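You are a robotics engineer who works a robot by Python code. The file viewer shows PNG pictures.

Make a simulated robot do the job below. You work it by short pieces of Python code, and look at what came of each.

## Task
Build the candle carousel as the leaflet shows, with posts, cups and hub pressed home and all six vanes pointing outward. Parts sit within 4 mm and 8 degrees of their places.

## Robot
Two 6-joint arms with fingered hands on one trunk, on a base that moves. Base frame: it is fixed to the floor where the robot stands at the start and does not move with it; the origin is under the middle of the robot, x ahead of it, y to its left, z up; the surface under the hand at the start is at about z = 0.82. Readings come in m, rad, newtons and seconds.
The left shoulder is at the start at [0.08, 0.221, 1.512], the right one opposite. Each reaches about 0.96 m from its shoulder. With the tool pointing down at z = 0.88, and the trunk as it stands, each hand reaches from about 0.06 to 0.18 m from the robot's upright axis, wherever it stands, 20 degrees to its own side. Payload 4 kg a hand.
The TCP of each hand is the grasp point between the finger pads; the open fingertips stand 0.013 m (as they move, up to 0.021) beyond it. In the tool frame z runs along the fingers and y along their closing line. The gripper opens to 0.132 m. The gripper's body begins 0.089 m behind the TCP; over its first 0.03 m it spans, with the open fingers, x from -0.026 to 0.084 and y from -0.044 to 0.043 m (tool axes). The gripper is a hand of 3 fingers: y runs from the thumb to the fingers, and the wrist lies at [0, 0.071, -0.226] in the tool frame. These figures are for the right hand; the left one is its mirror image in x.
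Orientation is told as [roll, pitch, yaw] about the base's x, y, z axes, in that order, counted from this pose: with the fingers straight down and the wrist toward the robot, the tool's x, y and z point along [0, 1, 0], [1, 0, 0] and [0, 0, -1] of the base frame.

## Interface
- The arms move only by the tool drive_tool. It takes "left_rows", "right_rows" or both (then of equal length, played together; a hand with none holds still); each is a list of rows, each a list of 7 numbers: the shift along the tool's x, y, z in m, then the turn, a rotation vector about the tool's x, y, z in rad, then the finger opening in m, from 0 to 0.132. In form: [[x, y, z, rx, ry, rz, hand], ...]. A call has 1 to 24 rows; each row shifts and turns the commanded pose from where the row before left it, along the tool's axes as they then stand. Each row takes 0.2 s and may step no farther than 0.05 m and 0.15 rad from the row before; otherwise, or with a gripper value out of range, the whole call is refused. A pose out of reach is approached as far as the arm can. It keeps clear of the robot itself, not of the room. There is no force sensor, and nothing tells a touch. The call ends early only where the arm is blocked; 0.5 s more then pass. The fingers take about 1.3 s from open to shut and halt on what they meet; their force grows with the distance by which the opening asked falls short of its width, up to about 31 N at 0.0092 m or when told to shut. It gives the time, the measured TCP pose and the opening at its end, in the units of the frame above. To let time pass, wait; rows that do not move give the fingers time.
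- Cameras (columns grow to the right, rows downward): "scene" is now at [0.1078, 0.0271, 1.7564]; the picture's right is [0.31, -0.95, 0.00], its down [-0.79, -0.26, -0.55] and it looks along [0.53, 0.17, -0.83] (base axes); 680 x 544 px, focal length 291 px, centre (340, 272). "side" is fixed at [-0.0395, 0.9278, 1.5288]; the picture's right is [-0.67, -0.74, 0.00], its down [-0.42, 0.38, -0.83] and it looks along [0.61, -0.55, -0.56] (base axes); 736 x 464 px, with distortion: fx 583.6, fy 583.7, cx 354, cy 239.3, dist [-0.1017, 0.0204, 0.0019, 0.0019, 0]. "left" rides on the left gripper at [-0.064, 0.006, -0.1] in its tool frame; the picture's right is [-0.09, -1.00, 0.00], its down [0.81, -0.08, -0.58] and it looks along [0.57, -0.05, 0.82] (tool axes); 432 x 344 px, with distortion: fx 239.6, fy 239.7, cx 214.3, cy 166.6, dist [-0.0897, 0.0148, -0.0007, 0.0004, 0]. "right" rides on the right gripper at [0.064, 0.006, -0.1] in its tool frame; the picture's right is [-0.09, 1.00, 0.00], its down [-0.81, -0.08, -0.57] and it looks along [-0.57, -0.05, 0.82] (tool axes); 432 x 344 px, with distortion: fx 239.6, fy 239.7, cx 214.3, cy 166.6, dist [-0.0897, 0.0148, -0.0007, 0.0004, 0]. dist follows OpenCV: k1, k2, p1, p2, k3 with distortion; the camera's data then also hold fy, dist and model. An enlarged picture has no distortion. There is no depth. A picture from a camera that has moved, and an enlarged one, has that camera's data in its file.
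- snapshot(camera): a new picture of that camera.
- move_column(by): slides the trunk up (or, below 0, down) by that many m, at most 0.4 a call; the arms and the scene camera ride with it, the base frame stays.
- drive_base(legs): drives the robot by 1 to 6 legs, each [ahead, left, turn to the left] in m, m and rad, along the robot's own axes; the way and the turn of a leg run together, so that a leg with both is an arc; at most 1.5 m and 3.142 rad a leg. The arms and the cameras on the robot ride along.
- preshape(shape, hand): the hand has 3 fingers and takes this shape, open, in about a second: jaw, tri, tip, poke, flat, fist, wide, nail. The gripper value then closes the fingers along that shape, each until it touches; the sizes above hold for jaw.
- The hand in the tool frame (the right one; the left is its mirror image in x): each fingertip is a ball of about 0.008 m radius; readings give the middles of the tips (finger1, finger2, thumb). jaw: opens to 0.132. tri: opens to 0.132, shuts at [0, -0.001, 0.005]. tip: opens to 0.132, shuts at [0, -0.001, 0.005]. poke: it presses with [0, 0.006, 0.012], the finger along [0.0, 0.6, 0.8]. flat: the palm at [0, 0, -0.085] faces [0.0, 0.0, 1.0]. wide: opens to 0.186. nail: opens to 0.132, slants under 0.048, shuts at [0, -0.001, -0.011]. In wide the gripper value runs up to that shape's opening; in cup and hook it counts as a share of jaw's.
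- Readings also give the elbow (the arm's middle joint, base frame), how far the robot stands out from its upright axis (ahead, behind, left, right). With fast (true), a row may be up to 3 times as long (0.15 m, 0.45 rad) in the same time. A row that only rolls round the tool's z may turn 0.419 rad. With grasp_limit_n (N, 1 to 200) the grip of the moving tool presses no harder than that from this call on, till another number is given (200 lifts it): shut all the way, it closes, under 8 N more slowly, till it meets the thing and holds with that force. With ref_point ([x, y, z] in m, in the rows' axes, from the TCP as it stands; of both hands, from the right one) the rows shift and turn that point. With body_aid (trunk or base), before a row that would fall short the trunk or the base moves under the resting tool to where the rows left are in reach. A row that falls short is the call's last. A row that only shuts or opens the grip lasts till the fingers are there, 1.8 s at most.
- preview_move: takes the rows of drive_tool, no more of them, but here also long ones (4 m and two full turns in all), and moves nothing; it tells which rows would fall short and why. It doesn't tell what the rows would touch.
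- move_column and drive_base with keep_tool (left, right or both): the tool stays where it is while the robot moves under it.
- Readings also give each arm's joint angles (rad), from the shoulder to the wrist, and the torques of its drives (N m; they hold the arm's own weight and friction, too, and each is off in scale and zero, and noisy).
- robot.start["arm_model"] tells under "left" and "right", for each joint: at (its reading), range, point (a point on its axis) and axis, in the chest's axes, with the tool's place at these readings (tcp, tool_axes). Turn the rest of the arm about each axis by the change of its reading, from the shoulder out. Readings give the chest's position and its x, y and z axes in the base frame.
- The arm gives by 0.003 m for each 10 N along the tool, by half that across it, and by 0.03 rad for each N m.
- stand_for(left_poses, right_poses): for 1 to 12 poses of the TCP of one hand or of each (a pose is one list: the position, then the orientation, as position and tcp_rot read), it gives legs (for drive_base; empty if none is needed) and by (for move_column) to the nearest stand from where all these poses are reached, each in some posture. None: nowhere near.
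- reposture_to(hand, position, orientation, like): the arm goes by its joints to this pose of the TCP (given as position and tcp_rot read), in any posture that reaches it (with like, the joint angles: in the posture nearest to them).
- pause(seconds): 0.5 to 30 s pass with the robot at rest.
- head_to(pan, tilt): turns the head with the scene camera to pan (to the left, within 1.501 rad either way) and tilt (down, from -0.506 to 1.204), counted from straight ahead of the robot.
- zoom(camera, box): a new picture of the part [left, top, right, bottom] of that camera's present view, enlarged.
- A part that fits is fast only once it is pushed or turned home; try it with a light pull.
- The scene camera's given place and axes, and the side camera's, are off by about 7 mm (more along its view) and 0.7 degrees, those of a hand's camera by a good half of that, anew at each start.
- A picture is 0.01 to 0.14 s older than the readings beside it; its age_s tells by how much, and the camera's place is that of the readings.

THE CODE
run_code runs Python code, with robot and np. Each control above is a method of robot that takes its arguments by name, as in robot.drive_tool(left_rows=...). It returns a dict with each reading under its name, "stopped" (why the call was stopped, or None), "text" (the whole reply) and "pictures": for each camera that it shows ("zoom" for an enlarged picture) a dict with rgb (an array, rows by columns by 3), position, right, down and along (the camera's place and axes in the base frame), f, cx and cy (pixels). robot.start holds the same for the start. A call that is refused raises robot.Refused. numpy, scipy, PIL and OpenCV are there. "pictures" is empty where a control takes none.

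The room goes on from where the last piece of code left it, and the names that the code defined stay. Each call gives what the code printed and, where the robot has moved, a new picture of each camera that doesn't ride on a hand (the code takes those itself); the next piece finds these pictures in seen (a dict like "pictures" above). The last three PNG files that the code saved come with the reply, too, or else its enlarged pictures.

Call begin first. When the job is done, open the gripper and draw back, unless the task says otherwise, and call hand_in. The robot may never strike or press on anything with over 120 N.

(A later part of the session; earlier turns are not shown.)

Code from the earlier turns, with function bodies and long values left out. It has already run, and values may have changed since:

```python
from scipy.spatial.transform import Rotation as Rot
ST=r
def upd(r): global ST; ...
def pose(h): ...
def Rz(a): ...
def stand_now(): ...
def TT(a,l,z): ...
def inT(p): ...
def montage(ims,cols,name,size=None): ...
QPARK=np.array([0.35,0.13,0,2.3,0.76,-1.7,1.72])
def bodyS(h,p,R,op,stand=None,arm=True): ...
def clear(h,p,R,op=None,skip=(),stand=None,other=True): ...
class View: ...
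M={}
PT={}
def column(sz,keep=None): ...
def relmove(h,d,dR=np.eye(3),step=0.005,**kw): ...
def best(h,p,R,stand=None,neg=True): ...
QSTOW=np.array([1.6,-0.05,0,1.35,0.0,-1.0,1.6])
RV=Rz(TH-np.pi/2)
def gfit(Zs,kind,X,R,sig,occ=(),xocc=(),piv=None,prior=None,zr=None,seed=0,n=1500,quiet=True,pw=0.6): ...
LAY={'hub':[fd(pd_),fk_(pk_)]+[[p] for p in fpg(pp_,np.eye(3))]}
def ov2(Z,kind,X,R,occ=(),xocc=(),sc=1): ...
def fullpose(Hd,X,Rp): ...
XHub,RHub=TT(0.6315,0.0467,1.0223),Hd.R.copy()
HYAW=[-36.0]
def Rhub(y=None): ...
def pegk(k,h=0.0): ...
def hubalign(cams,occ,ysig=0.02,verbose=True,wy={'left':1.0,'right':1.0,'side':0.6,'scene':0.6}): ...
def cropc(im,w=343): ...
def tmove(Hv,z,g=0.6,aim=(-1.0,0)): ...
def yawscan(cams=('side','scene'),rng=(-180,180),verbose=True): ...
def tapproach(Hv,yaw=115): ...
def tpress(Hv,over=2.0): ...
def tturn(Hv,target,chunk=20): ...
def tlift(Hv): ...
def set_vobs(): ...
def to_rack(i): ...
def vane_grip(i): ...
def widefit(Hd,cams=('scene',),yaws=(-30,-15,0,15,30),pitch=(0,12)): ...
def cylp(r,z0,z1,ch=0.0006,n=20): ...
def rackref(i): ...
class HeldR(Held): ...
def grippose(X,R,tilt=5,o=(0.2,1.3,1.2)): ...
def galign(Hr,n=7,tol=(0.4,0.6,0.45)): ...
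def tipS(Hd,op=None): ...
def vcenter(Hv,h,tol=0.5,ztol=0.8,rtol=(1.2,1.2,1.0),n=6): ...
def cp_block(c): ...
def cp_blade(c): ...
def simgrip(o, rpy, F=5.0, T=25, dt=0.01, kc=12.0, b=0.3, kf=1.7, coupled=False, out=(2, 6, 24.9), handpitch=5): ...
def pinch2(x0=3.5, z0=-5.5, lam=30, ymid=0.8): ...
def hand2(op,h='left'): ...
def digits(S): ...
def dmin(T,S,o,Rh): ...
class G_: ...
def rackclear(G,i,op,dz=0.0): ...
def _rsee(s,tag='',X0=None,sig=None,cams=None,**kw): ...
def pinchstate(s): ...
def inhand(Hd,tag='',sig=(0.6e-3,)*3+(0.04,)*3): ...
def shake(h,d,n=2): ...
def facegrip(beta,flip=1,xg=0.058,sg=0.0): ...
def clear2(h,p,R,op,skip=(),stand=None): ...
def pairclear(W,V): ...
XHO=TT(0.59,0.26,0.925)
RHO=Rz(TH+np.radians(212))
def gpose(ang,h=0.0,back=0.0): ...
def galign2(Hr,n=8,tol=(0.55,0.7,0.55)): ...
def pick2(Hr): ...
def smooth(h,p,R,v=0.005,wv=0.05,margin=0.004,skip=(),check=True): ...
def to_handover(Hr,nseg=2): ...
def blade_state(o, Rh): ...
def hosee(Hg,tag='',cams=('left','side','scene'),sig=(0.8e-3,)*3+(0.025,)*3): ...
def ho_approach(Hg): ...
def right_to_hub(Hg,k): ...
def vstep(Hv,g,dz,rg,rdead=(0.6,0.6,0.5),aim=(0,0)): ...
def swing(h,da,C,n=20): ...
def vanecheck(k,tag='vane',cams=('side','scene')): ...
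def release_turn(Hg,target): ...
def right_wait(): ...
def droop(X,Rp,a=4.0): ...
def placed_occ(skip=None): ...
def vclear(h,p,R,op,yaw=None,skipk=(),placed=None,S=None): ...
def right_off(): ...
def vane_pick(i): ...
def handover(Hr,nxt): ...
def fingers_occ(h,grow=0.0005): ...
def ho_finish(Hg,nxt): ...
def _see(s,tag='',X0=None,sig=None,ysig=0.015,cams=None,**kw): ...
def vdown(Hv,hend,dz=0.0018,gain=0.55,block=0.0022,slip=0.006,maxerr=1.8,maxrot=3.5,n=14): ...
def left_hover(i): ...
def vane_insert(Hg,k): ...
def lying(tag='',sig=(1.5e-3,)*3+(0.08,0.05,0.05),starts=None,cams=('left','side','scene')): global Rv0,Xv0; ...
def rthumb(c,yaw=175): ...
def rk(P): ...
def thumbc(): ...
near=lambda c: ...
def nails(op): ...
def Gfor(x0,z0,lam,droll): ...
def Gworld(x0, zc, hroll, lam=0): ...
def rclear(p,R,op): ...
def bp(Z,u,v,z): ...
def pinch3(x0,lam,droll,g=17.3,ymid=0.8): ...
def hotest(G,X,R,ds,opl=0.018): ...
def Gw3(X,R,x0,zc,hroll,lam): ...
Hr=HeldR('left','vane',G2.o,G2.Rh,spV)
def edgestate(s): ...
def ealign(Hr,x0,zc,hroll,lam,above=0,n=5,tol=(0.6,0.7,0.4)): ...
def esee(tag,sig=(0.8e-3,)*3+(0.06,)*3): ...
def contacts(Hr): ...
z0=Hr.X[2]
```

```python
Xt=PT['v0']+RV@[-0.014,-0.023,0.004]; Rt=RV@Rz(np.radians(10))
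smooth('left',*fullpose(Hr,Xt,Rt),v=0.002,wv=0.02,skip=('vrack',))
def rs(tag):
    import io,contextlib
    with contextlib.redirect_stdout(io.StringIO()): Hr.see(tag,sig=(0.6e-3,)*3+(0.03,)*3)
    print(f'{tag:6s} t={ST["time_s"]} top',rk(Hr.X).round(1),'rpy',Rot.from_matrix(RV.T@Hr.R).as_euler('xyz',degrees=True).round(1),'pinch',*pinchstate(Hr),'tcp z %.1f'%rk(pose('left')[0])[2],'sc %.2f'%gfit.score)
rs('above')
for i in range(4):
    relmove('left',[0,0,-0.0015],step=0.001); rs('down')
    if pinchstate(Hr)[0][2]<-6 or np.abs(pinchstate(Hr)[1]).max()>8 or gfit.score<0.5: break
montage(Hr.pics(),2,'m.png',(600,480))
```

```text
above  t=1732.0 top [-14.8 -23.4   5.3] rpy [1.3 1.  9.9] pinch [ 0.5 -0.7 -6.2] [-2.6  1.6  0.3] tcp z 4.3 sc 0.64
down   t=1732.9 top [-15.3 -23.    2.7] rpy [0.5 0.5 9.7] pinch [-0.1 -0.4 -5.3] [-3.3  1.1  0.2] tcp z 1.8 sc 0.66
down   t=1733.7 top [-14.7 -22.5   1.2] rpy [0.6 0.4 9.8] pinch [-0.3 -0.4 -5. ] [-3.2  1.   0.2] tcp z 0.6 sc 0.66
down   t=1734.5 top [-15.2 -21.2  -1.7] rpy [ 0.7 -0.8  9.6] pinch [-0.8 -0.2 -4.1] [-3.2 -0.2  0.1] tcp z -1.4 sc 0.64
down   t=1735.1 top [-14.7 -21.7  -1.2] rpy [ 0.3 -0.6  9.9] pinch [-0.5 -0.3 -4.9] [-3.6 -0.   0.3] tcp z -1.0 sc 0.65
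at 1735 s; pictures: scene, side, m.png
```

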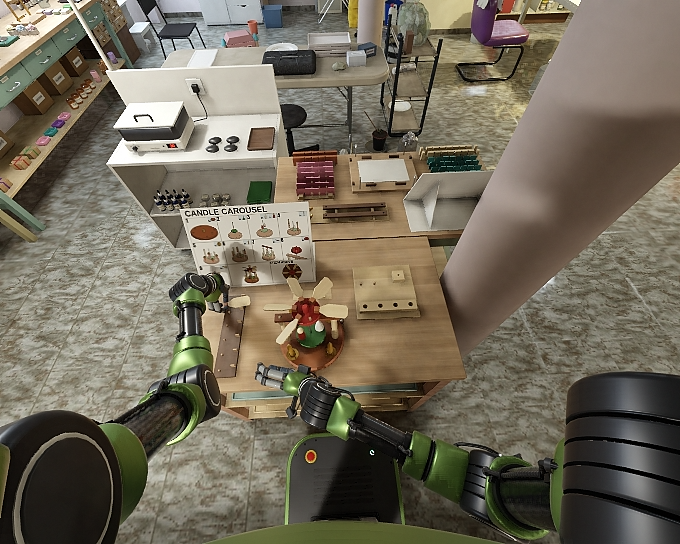

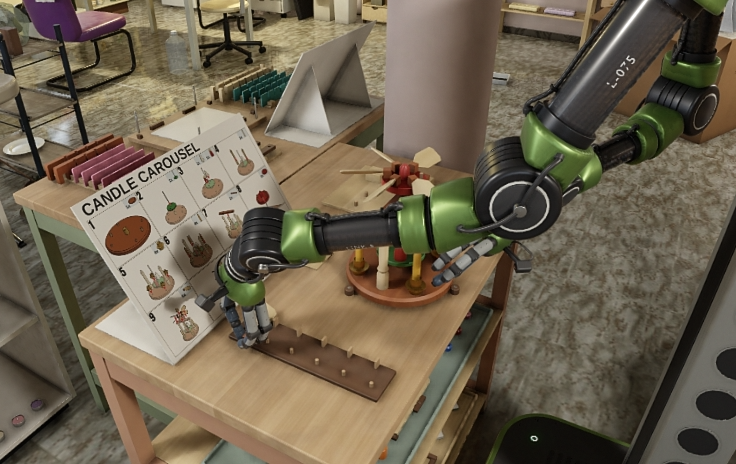

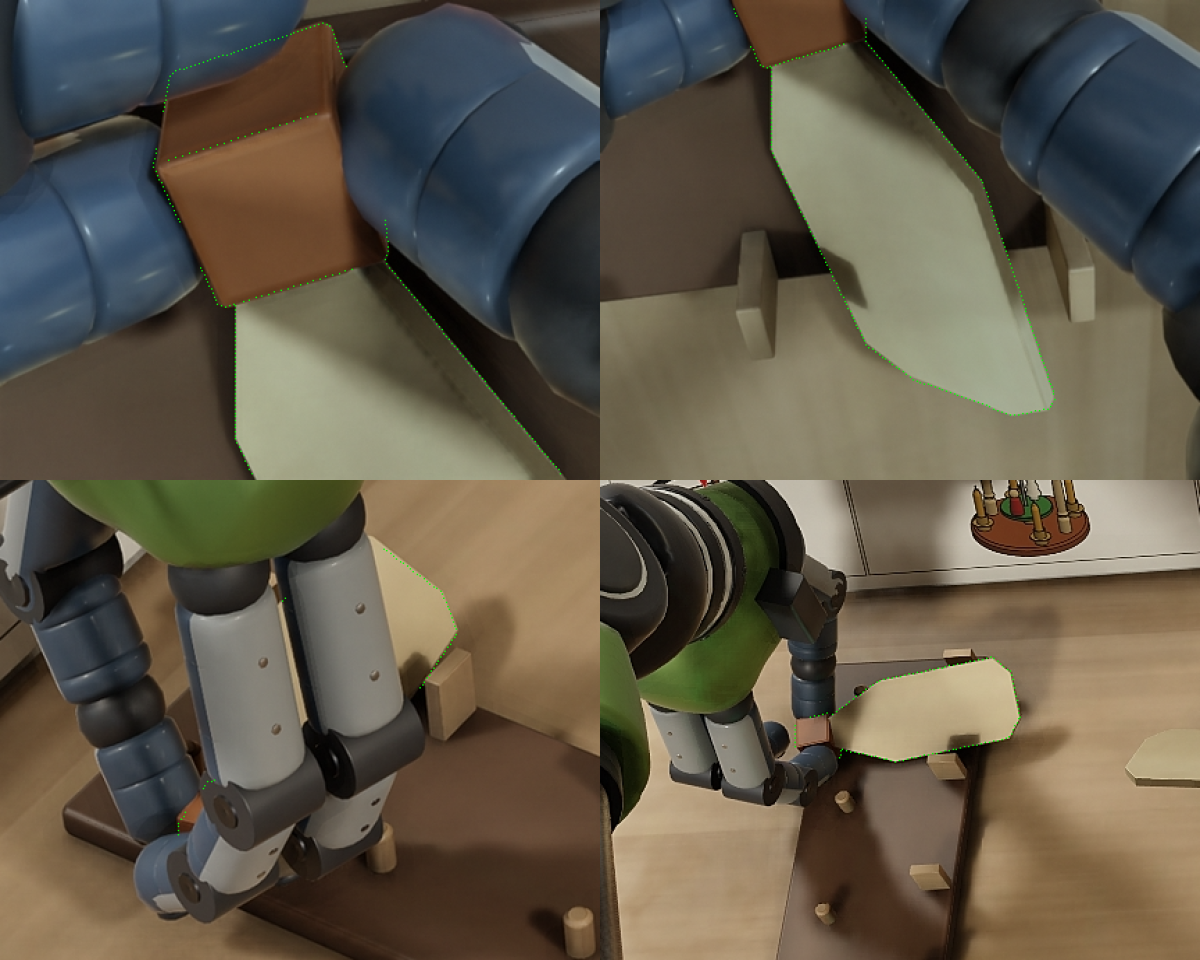

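```python
inhand(Hr,'on',sig=(0.6e-3,)*3+(0.03,)*3); print('     tcp z %.1f'%rk(pose('left')[0])[2],contacts(Hr))
for i in range(4):
    relmove('left',[0,0,-0.001],step=0.001); upd(robot.pause(seconds=0.5)); w=inhand(Hr,'press',sig=(0.6e-3,)*3+(0.03,)*3); print('     tcp z %.1f'%rk(pose('left')[0])[2],contacts(Hr),np.round(ST['left_joint torques'],1))
    if pinchstate(Hr)[0][2]<-6 or np.abs(w).max()>8 or gfit.score<0.5: break
montage([ov2(Z,'vane',Hr.X,Hr.R,fingers_occ('left')) for Z in Hr.Zs],2,'m.png',(600,480))
```

```text
on      t=1735.1 pinch [-0.4 -0.4 -5.1] roll/pitch/yaw [-3.7  0.1  0.2] op 0.0081 sc 0.65
     tcp z -1.0 [[-19.5, 1.2, -3.3], [0.6, -12.9, -6.0], [0.3, 14.6, -4.3]]
press   t=1735.9 pinch [-0.5 -0.1 -5. ] roll/pitch/yaw [-3.2 -0.1  0.3] op 0.008 sc 0.65
     tcp z -1.4 [[-19.3, 3.3, -2.3], [0.5, -12.6, -5.8], [-0.7, 14.3, -2.7]] [-0.5 17.2  2.4  3.2  0.   0.3 -0.6]
press   t=1736.9 pinch [-0.7  0.1 -4.8] roll/pitch/yaw [-3.4 -0.3  0.4] op 0.0082 sc 0.65
     tcp z -2.2 [[-19.5, 3.4, -2.0], [0.3, -12.4, -5.7], [-0.9, 14.4, -2.4]] [ 0.6 16.7  2.   3.   0.2  0.2 -0.6]
press   t=1737.8 pinch [-0.8  0.2 -4.9] roll/pitch/yaw [-3.3 -0.3  0.4] op 0.0084 sc 0.65
     tcp z -2.4 [[-19.5, 3.6, -2.1], [0.2, -12.3, -5.7], [-0.9, 14.6, -2.5]] [ 0.  15.8  2.4  2.2  0.1  0.3 -0.6]
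press   t=1738.7 pinch [-0.8  0.4 -4.9] roll/pitch/yaw [-3.3 -0.3  0.4] op 0.0088 sc 0.65
     tcp z -2.6 [[-19.6, 3.7, -2.2], [0.1, -12.1, -5.8], [-1.0, 14.8, -2.6]] [ 0.2 14.9  1.3  2.5  0.2  0.5 -0.6]
at 1739 s; pictures: scene, side, m.png
```

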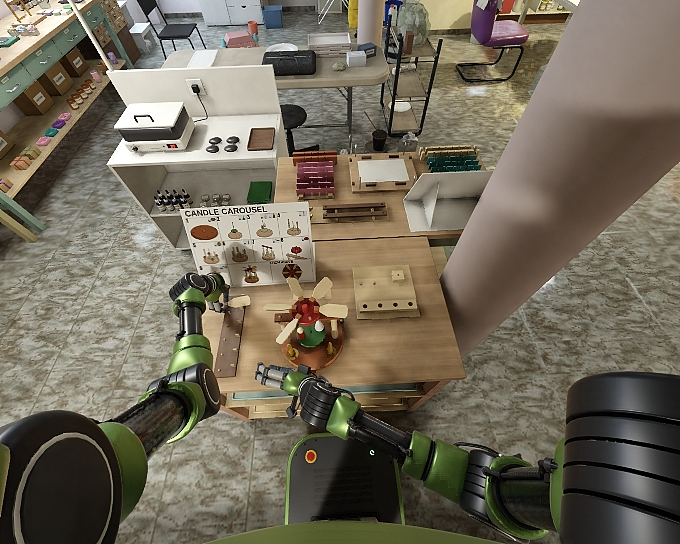

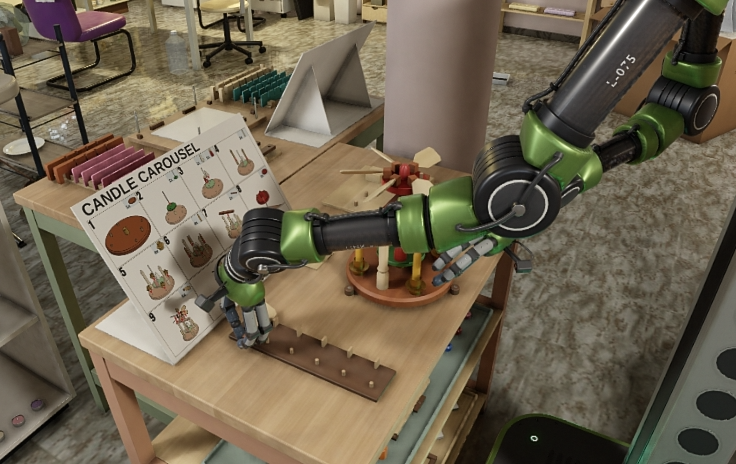

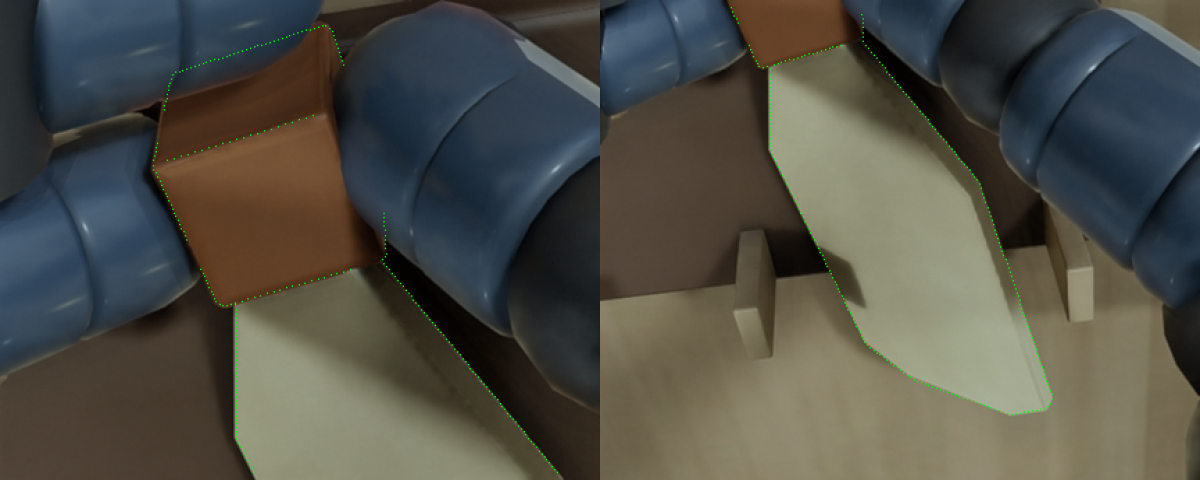

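```python
for i in range(5):
    relmove('left',[0,0,-0.001],step=0.001); upd(robot.pause(seconds=0.5)); w=inhand(Hr,'press',sig=(0.6e-3,)*3+(0.03,)*3); print('     tcp z %.1f'%rk(pose('left')[0])[2],contacts(Hr),np.round(ST['left_joint torques'],1))
    if pinchstate(Hr)[0][2]<-5.9 or np.abs(w).max()>8 or gfit.score<0.5 or ST['left_joint torques'][1]<8: break
montage([ov2(Z,'vane',Hr.X,Hr.R,fingers_occ('left')) for Z in Hr.Zs],2,'m.png',(600,480))
```

```text
press   t=1739.4 pinch [-0.8  0.4 -5. ] roll/pitch/yaw [-3.2 -0.4  0.4] op 0.0088 sc 0.65
     tcp z -2.6 [[-19.6, 3.8, -2.2], [-0.2, -13.0, -6.3], [-1.0, 14.8, -2.6]] [ 0.2 15.4  1.6  2.4  0.2  0.6 -0.6]
press   t=1740.3 pinch [-0.9  0.7 -5. ] roll/pitch/yaw [-3.2 -0.3  0.3] op 0.0088 sc 0.65
     tcp z -3.1 [[-19.7, 4.0, -2.2], [-0.3, -12.8, -6.4], [-1.1, 15.1, -2.7]] [-0.2 15.6  2.1  2.6  0.2  0.8 -0.6]
press   t=1741.3 pinch [-0.9  0.5 -5.4] roll/pitch/yaw [-3.3 -0.2  0.5] op 0.0089 sc 0.65
     tcp z -3.4 [[-19.6, 3.9, -2.7], [-0.8, -12.2, -5.1], [-1.0, 14.9, -3.1]] [ 1.2 13.9  2.   2.  -0.2  0.8 -0.8]
press   t=1742.0 pinch [-0.8  0.5 -5.5] roll/pitch/yaw [-3.3 -0.2  0.4] op 0.0089 sc 0.65
     tcp z -3.4 [[-19.6, 3.8, -2.8], [-0.7, -12.2, -5.2], [-1.0, 14.8, -3.2]] [-0.2 13.6  1.5  1.8 -0.1  0.8 -1. ]
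press   t=1742.9 pinch [-0.8  0.3 -6. ] roll/pitch/yaw [-3.4 -0.1  0.4] op 0.0092 sc 0.65
     tcp z -2.4 [[-19.6, 3.7, -3.3], [-0.7, -12.4, -5.7], [-1.0, 14.6, -3.6]] [ 0.1 12.8  1.8  1.1 -0.2  1.  -0.9]
at 1743 s; pictures: scene, side, m.png
```

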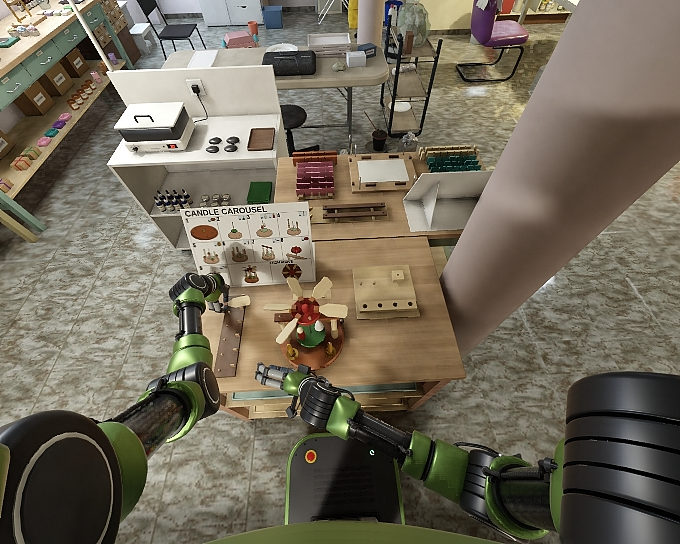

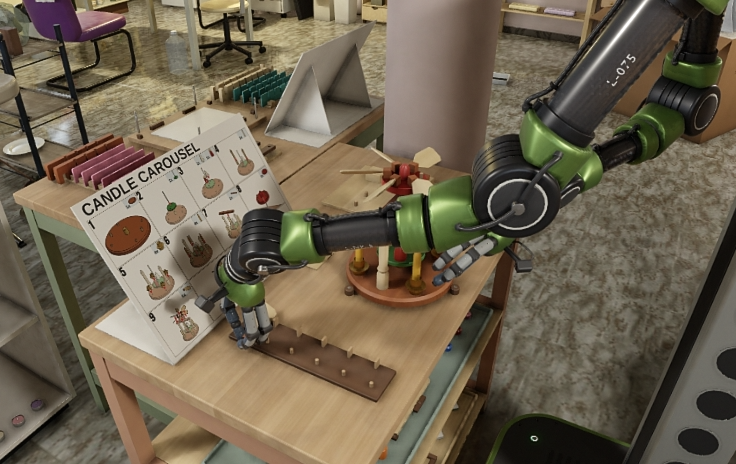

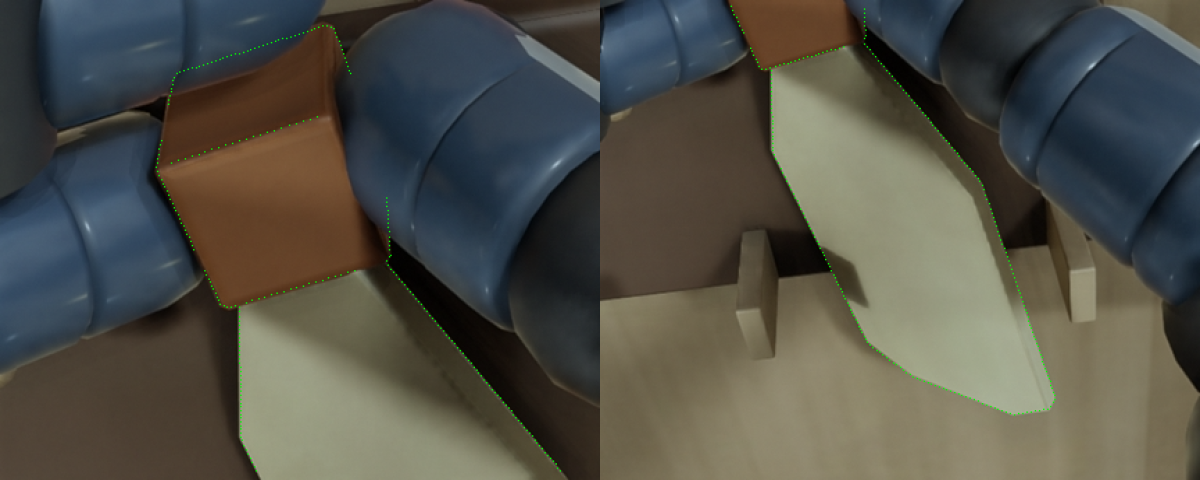

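```python
for i in range(3):
    relmove('left',[0,0,-0.001],step=0.001); upd(robot.pause(seconds=0.5)); w=inhand(Hr,'press',sig=(0.6e-3,)*3+(0.03,)*3); print('     tcp z %.1f'%rk(pose('left')[0])[2],contacts(Hr),np.round(ST['left_joint torques'],1))
    if pinchstate(Hr)[0][2]<-6.9 or np.abs(w).max()>8 or gfit.score<0.5 or ST['left_joint torques'][1]<8: break
for dz in (0.005,0.005,0.005):
    relmove('left',[0,0,dz],step=0.0015); w=inhand(Hr,'up',sig=(0.6e-3,)*3+(0.03,)*3); print('     tcp z %.1f'%rk(pose('left')[0])[2],contacts(Hr),np.round(ST['left_joint torques'],1))
    if np.abs(w).max()>8 or gfit.score<0.5: break
montage([ov2(Z,'vane',Hr.X,Hr.R,fingers_occ('left')) for Z in Hr.Zs],2,'m.png',(600,480))
```

```text
press   t=1743.8 pinch [-1.3  0.7 -5.7] roll/pitch/yaw [-3.4 -0.2  0.5] op 0.0093 sc 0.65
     tcp z -2.6 [[-20.0, 4.1, -2.9], [-1.1, -12.4, -5.8], [-1.4, 15.1, -3.3]] [ 0.2 12.9  1.4  1.  -0.2  1.2 -1.1]
press   t=1744.7 pinch [-1.4  0.7 -5.6] roll/pitch/yaw [-3.5 -0.3  0.6] op 0.0097 sc 0.65
     tcp z -2.7 [[-20.1, 4.1, -2.8], [-1.3, -12.4, -5.7], [-1.5, 15.1, -3.1]] [-0.2  9.4  1.2 -0.  -0.3  1.  -1. ]
press   t=1745.7 pinch [-1.4  0.8 -5.7] roll/pitch/yaw [-3.5 -0.3  0.6] op 0.0098 sc 0.65
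     tcp z -2.8 [[-20.1, 4.2, -2.9], [-1.2, -12.4, -5.9], [-1.5, 15.1, -3.3]] [ 0.6  9.4  2.   0.1 -0.5  1.  -1. ]
up      t=1746.6 pinch [-1.4  0.7 -5.5] roll/pitch/yaw [-3.4 -0.3  0.6] op 0.0096 sc 0.65
     tcp z -2.6 [[-20.1, 4.1, -2.8], [-1.2, -12.4, -5.7], [-1.5, 15.1, -3.2]] [ 0.3 13.   2.1  1.1 -0.4  0.9 -0.8]
up      t=1747.5 pinch [-0.9  0.4 -5.4] roll/pitch/yaw [-3.2 -0.2  0.5] op 0.0084 sc 0.65
     tcp z -1.9 [[-19.7, 3.8, -2.6], [-0.7, -12.3, -7.2], [-1.1, 14.8, -3.0]] [ 0.8 16.2  1.8  3.6 -0.2  0.8 -0.9]
up      t=1748.5 pinch [-0.5  0.4 -5.3] roll/pitch/yaw [1.5 1.1 0.4] op 0.0079 sc 0.65
     tcp z 1.4 [[-19.3, 4.0, -3.2], [0.6, -13.4, -5.0], [-0.6, 14.9, -4.1]] [ 0.  19.2  1.5  4.7  0.2  0.6 -0.7]
at 1749 s; pictures: scene, side, m.png
```

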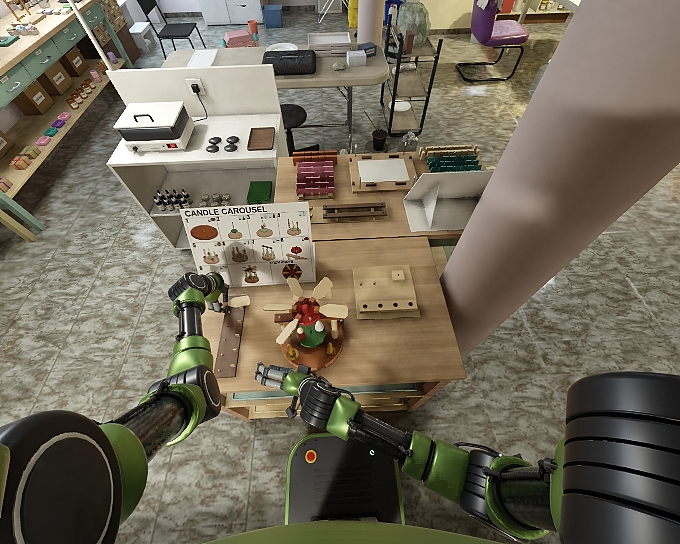

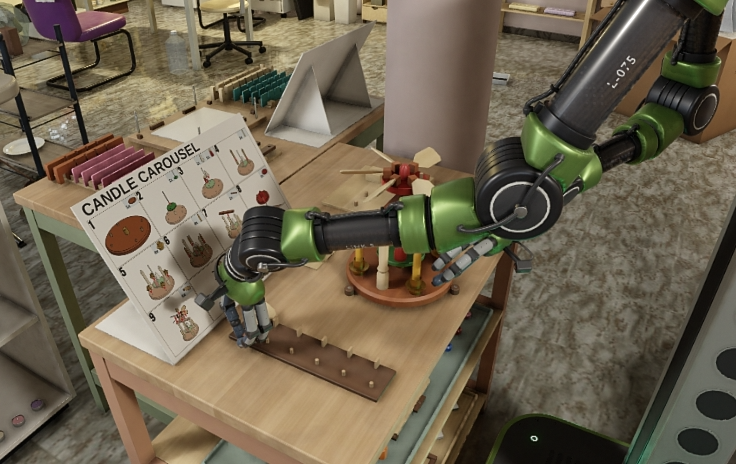

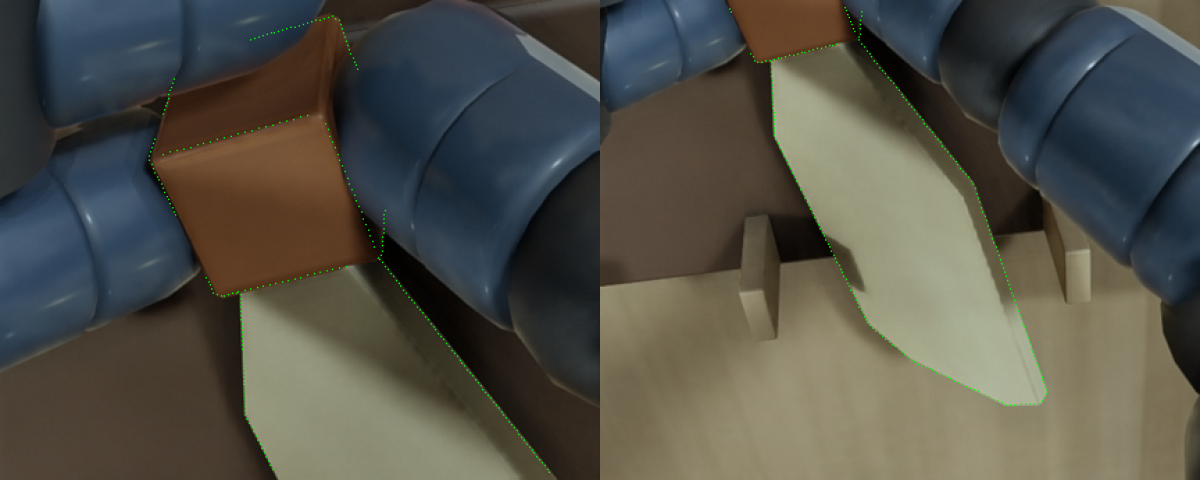

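```python
def carry_low(Hr):
    w0=pinchstate(Hr)[1]; X0,R0_=Hr.X.copy(),Hr.R.copy(); X1=X0.copy(); X1[2]=0.873; wv=Rot.from_matrix(R0_.T@RHO).as_rotvec(); Rs=lambda s:R0_@Rot.from_rotvec(wv*s).as_matrix()
    W=[(X1,R0_),(TT(0.715,0.335,0.875),Rs(0.25)),(TT(0.66,0.315,0.88),Rs(0.55)),(TT(0.62,0.285,0.90),Rs(0.8)),(XHO,RHO)]
    for X,R in W: print('plan',round(best('left',*fullpose(Hr,X,R))[0],2),clear('left',*fullpose(Hr,X,R))[:2])
    for X,R in W:
        smooth('left',*fullpose(Hr,X,R),v=0.005,wv=0.035,skip=('vrack',)); w=inhand(Hr,'carry',sig=(0.8e-3,)*3+(0.06,)*3)
        if np.abs(w-w0).max()>10 or gfit.score<0.5 or pinchstate(Hr)[0][2]>-3.8: return False
    return True
ok=carry_low(Hr); print(ok)
if ok:
    Hg,res=handover(Hr,None); print(res)
    montage(Hg.p1,3,'m.png',(560,448))
else: montage([ov2(Z,'vane',Hr.X,Hr.R,fingers_occ('left')) for Z in Hr.Zs],2,'m.png',(600,480))
```

```text
plan 0.68 [(0.0251, 'vrack'), (0.0349, 'table')]
plan 0.9 [(0.027, 'vrack'), (0.0366, 'table')]
plan 0.62 [(0.0326, 'vrack'), (0.0419, 'table')]
plan 0.39 [(0.0535, 'vrack'), (0.0628, 'table')]
plan 0.2 [(0.0425, 'vp'), (0.0431, 'otherarm')]
carry   t=1750.6 pinch [-0.5  0.4 -5.3] roll/pitch/yaw [2.1 1.1 0.6] op 0.0078 sc 0.63
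carry   t=1754.3 pinch [-0.6  0.3 -5.1] roll/pitch/yaw [1.2 1.3 0.7] op 0.0071 sc 0.66
carry   t=1757.9 pinch [-0.6  0.4 -5. ] roll/pitch/yaw [0.5 1.4 0.7] op 0.0071 sc 0.63
carry   t=1761.5 pinch [-0.6  0.2 -5.1] roll/pitch/yaw [0.8 1.6 0.6] op 0.0071 sc 0.62
carry   t=1765.4 pinch [-0.7  0.4 -4.9] roll/pitch/yaw [0.4 1.5 1.1] op 0.0071 sc 0.66
True
far     t=1765.4 vane [0.5904 0.2607 0.9259] right-cam shift [-1.8 -0.9 -2.1] | x,s,n [118.8  42.5  -1. ] [0.2 0.6 0.3] op 0.0311 sc 0.66 0.67
in      t=1767.3 vane [0.5905 0.261  0.9257] right-cam shift [-2.2  1.1 -1. ] | x,s,n [87.4 21.1  0.3] [0.  0.8 0.1] op 0.0311 sc 0.66 0.65
in      t=1769.4 vane [0.5904 0.2609 0.9257] right-cam shift [-1.4 -0.3 -1.1] | x,s,n [57.2 -1.  -0.6] [-0.3  0.8  0.1] op 0.0311 sc 0.66 0.66
in      t=1769.8 vane [0.5905 0.2609 0.9259] right-cam shift [-1.1 -0.  -1.3] | x,s,n [57.9 -0.7 -0.5] [-0.3  0.9  0. ] op 0.0311 sc 0.66 0.67
near    t=1771.4 vane [0.5903 0.2609 0.9256] right-cam shift [-1.6  0.2 -0.3] | x,s,n [58.6 -0.2 -0.2] [0.6 1.1 0. ] op 0.0082 sc 0.65 0.67
closed  t=1773.5 vane [0.5901 0.2607 0.9255] right-cam shift [-1.5  0.7 -0.8] | x,s,n [58.3 -0.5  0.1] [-0.   0.4  0.5] op 0.0 sc 0.66 0.65
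   tip gap 0.0144
taken   t=1775.5 vane [0.5912 0.2589 0.9221] right-cam shift [-0.9  0.7 -0.9] | x,s,n [58.8 -0.6 -0.4] [ 2.4 -3.5 -2.1] op 0.0004 sc 0.68 0.63
alone   t=1776.9 vane [0.5924 0.2571 0.9212] right-cam shift [-2.1  2.7 -2.3] | x,s,n [59.   0.2 -0.2] [ 3.5 -5.  -2.3] op 0.0004 sc 0.50 0.56
ok
at 1778 s; pictures: scene, side, m.png
```

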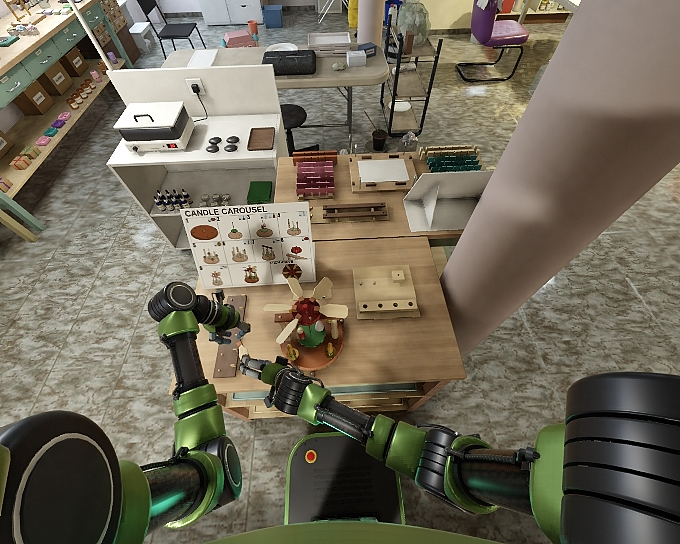

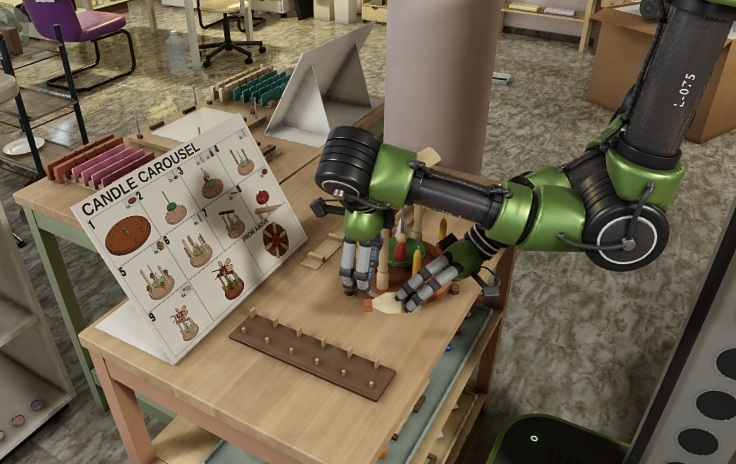

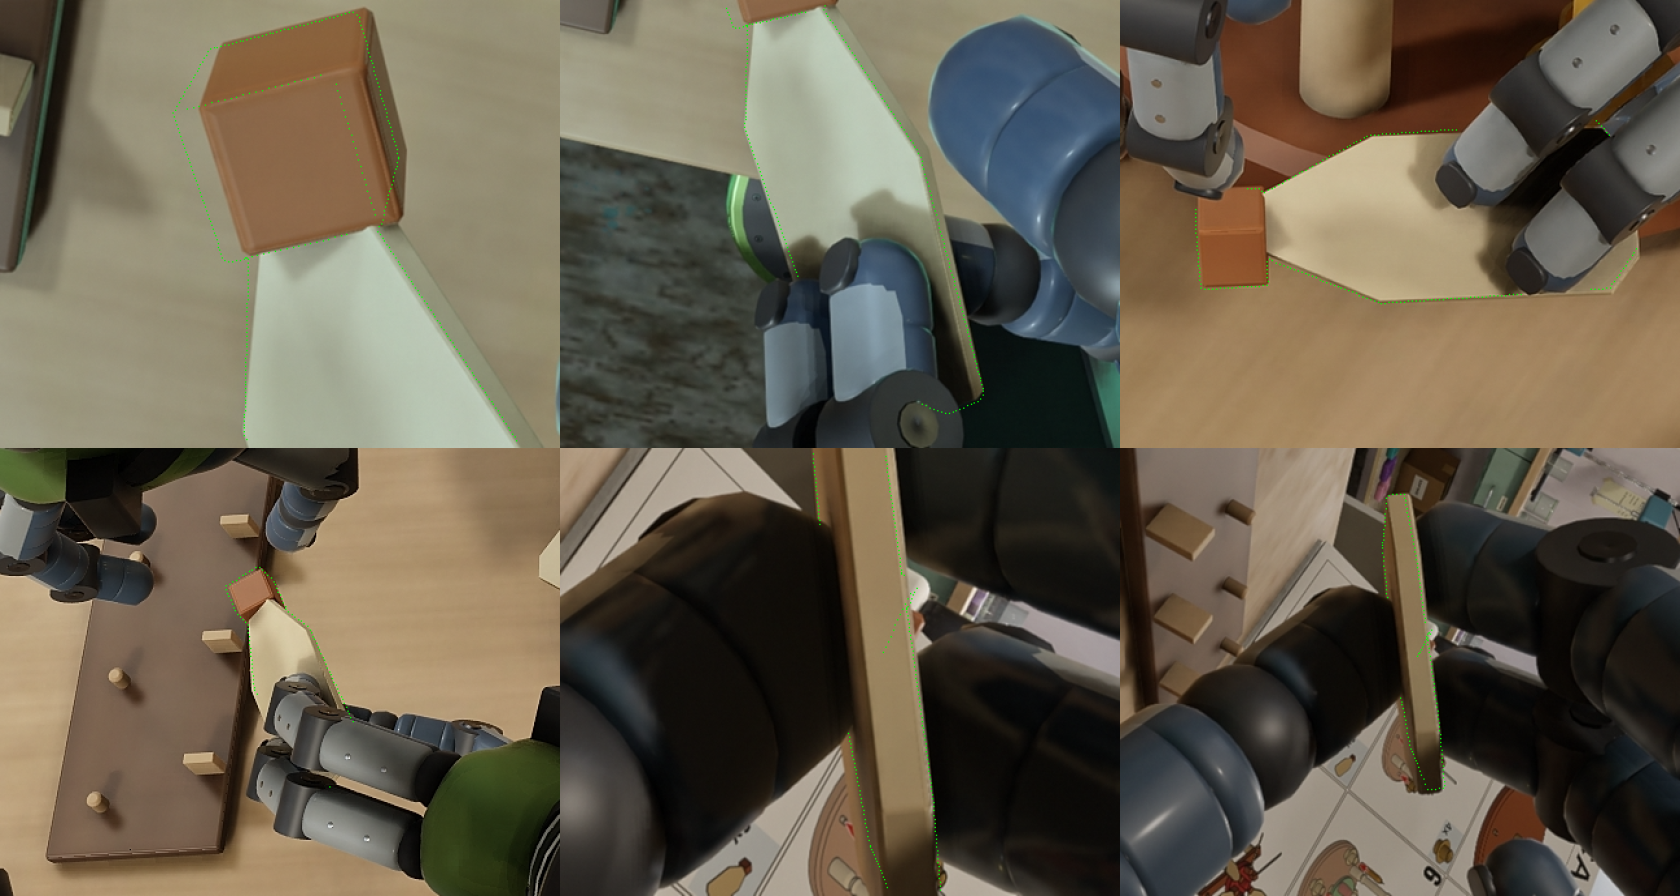

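```python
hosee(Hg,'again',sig=(2e-3,)*3+(0.06,)*3); upd(robot.pause(seconds=2)); hosee(Hg,'again',sig=(1e-3,)*3+(0.04,)*3); Hg.register(); print(ST['right_fingertips'])
montage(Hg.p1,3,'m.png',(560,448))
```

```text
again   t=1778.3 vane [0.5934 0.2554 0.9208] right-cam shift [-2.7  1.8  0.4] | x,s,n [58.1 -0.8 -0.4] [ 1.6 -3.6 -4. ] op 0.0004 sc 0.64 0.58
again   t=1780.3 vane [0.5934 0.2554 0.9208] right-cam shift [-2.5  1.9  0.3] | x,s,n [58.3 -0.8 -0.4] [ 1.7 -3.6 -4. ] op 0.0004 sc 0.64 0.58
[[0.0126, 0.0069, 0.0052], [-0.0119, 0.0067, 0.005], [-0.0004, -0.0076, 0.003]]
at 1780 s; pictures: scene, side, m.png
```

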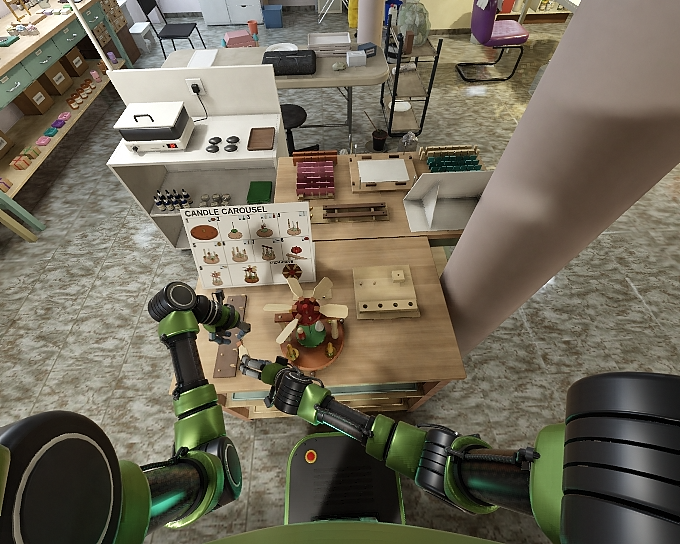

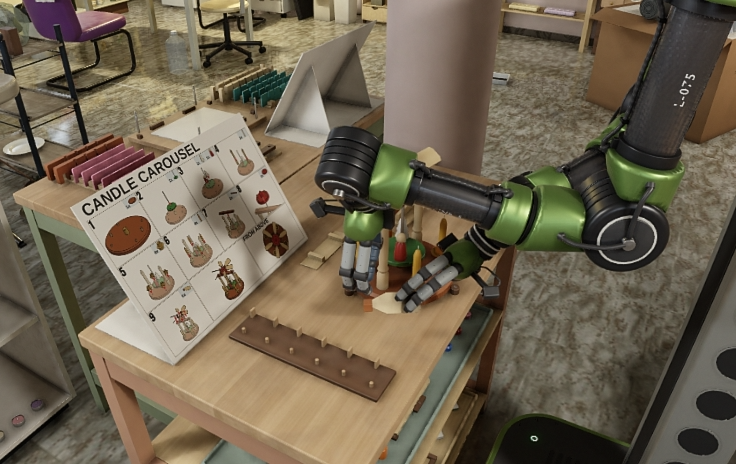

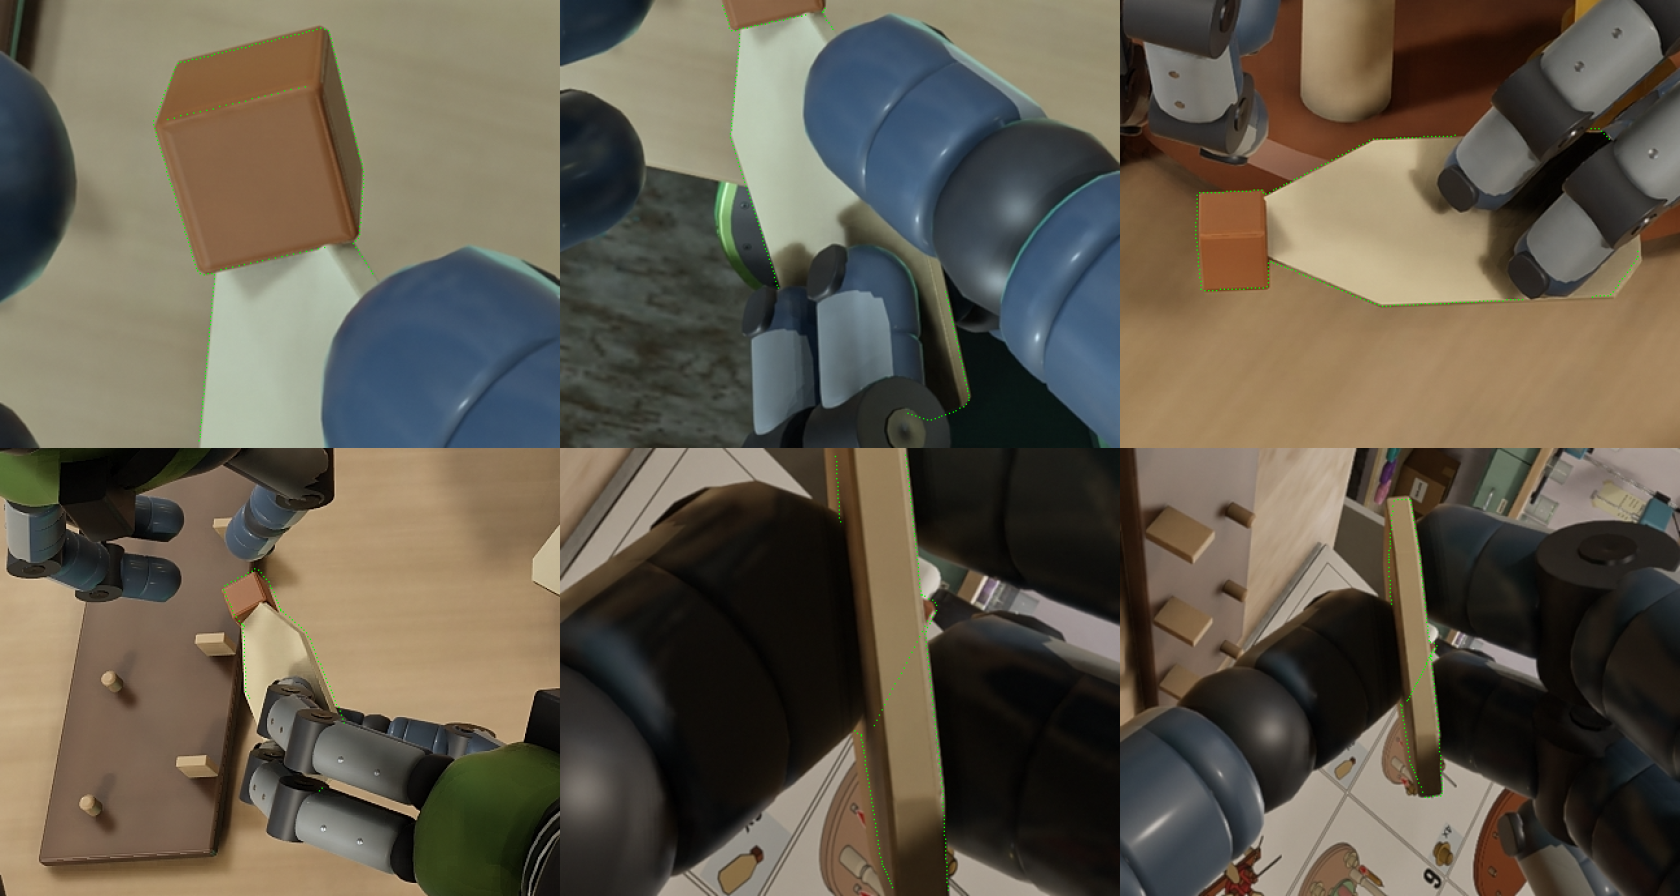

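```python
left_hover(2); column(1.572,keep='both'); print(stand_now())
yawscan(rng=(-10,10))
Vs,Zh,sh=hubalign(('side','scene'),placed_occ(),0.02); print(HYAW,{k:(inT(v)*1000).round(1) for k,v in sh.items()})
montage([cropc(ov2(Z,'hub',XHub,Rhub(),placed_occ())) for Z in Zh.values()],2,'m.png',(800,640))
```

```text
   leg [0.645 0.33  0.96 ] (0.0293, 'otherarm') 0.102 0.04
   leg [0.695  0.3404 0.874 ] (0.0301, 'vrack') 0.661 0.04
(0.1676, 0.0271, 0.333, 1.5704)
   yawscan t=1785.8 263.11318949863124 score 1.10 2nd 0.51
   hub yaw 263.4 side:264.4/[-2.2  2.8  0.6]/0.62/205 scene:262.5/[-2.4  1.2  1. ]/0.67/230
[263.44145985451763] {'side': array([-2.2,  2.8,  0.6]), 'scene': array([-2.4,  1.2,  1. ])}
at 1786 s; pictures: scene, side, m.png
```

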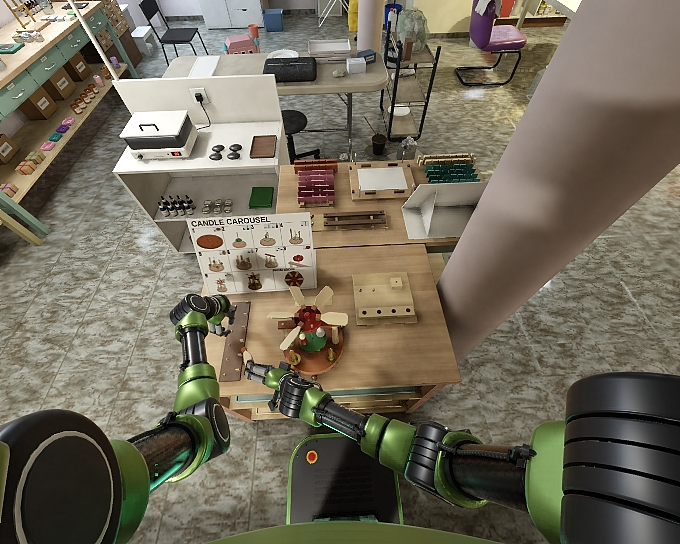

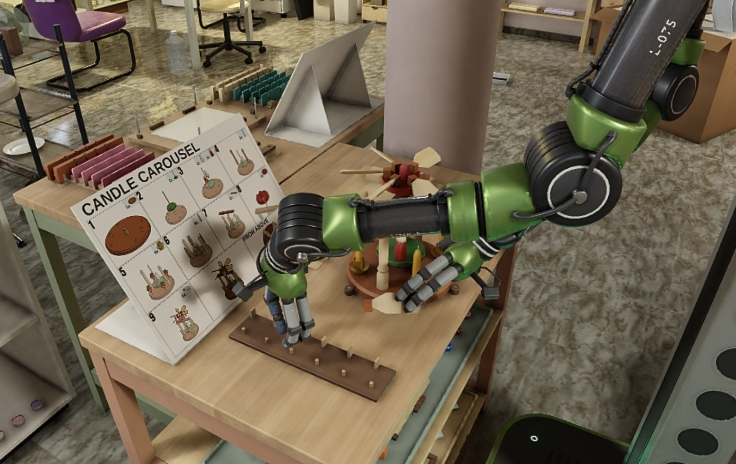

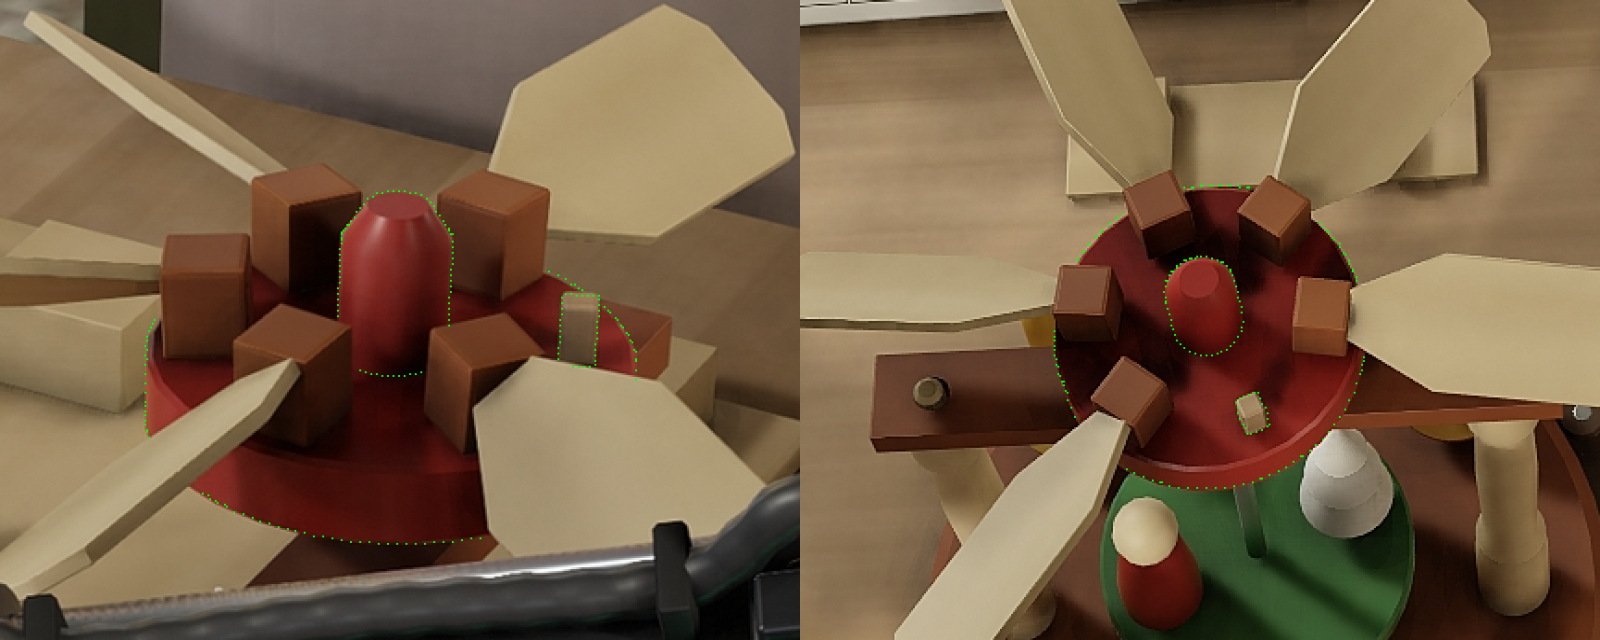

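```python
LAY['pg']=[LAY['hub'][7]]; M['pg']=list(LAY['hub'][7])
out=[]
for it in range(3):
    Vs,Zh,sh=hubalign(('side','scene'),placed_occ(),0.02,verbose=False,wy={'side':0.1,'scene':1.0})
    X,R=gfit(list(Zh.values()),'pg',XHub,Rhub(),(0.6e-3,0.6e-3,0.3e-3,0,0,0),occ=placed_occ(),n=600); Rp=pegk(5)[1]; print('%.2f'%HYAW[0],(Rp.T@(X-XHub)*1000).round(2),'%.2f'%gfit.score,gfit.n)
```

```text
262.72 [-0.09  0.17  0.27] 0.67 [23, 13]
262.76 [-0.06  0.22  0.28] 0.67 [23, 13]
262.76 [-0.06  0.21  0.27] 0.67 [23, 13]
at 1786 s; pictures: 9754_zoom.png, 9757_zoom.png, 9758_zoom.png
```

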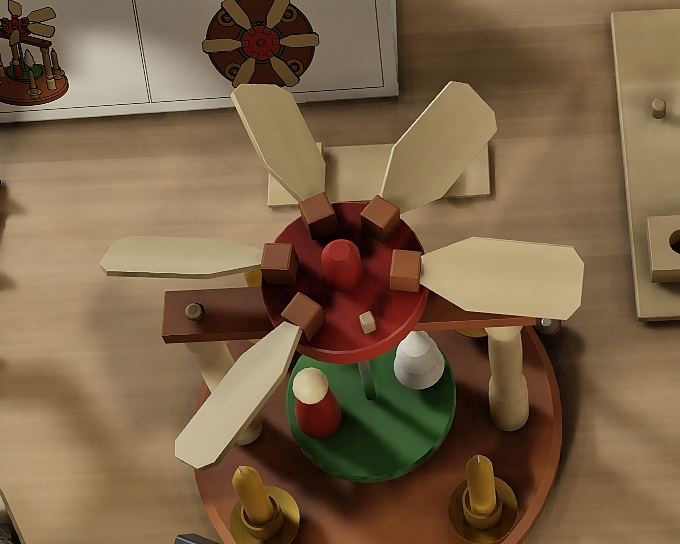

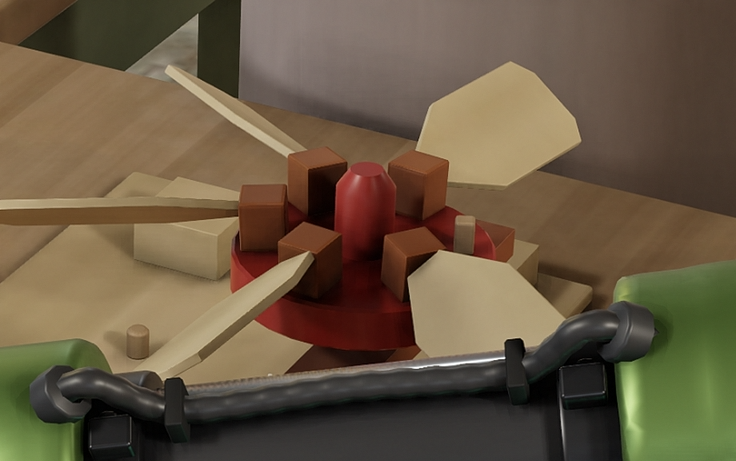

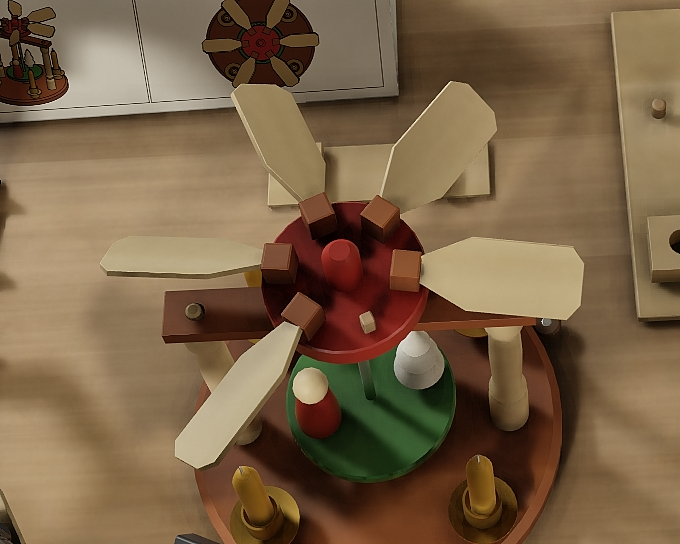

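```python
HYAW[0]=263.0
print(QPARK, QSTOW)
cs=np.array(View('side').P['position']); Xp,Rp=pegk(5); tg=[XHub+[0,0,0.0],Xp+Rp@[0.04,0,-0.015],Xp+Rp@[0.085,0,-0.015]]
def los(p,R):
    W=bodyS('left',p,R,0.016,None); o=9
    for T in tg:
        u=(T-cs)/np.linalg.norm(T-cs); d=W[:,:3]-cs; s=np.clip(d@u,0,np.linalg.norm(T-cs)); o=min(o,(np.linalg.norm(d-s[:,None]*u,axis=1)-W[:,3]).min())
    return round(float(o),3)
p0,R0l=pose('left'); print('now',los(p0,R0l))
for a,l,z in [(0.7,0.4,0.89),(0.7,0.45,0.89),(0.6,0.42,0.89),(0.55,0.45,0.89),(0.62,0.5,0.89)]:
    p=TT(a,l,z); print(a,l,z,round(best('left',p,R0l)[0],2),los(p,R0l),clear('left',p,R0l)[:2])
```

```text
[ 0.35  0.13  0.    2.3   0.76 -1.7   1.72] [ 1.6  -0.05  0.    1.35  0.   -1.    1.6 ]
now -0.037
0.7 0.4 0.89 0.97 -0.044 [(0.0561, 'table'), (0.0577, 'vrack')]
0.7 0.45 0.89 0.95 -0.048 [(0.0561, 'table'), (0.0944, 'vrack')]
0.6 0.42 0.89 0.83 0.002 [(0.0561, 'table'), (0.0707, 'vrack')]
0.55 0.45 0.89 0.74 0.025 [(0.0561, 'table'), (0.0944, 'vrack')]
0.62 0.5 0.89 0.8 -0.009 [(0.0562, 'table'), (0.1378, 'vrack')]
at 1786 s; pictures: none, as the robot has not moved
```

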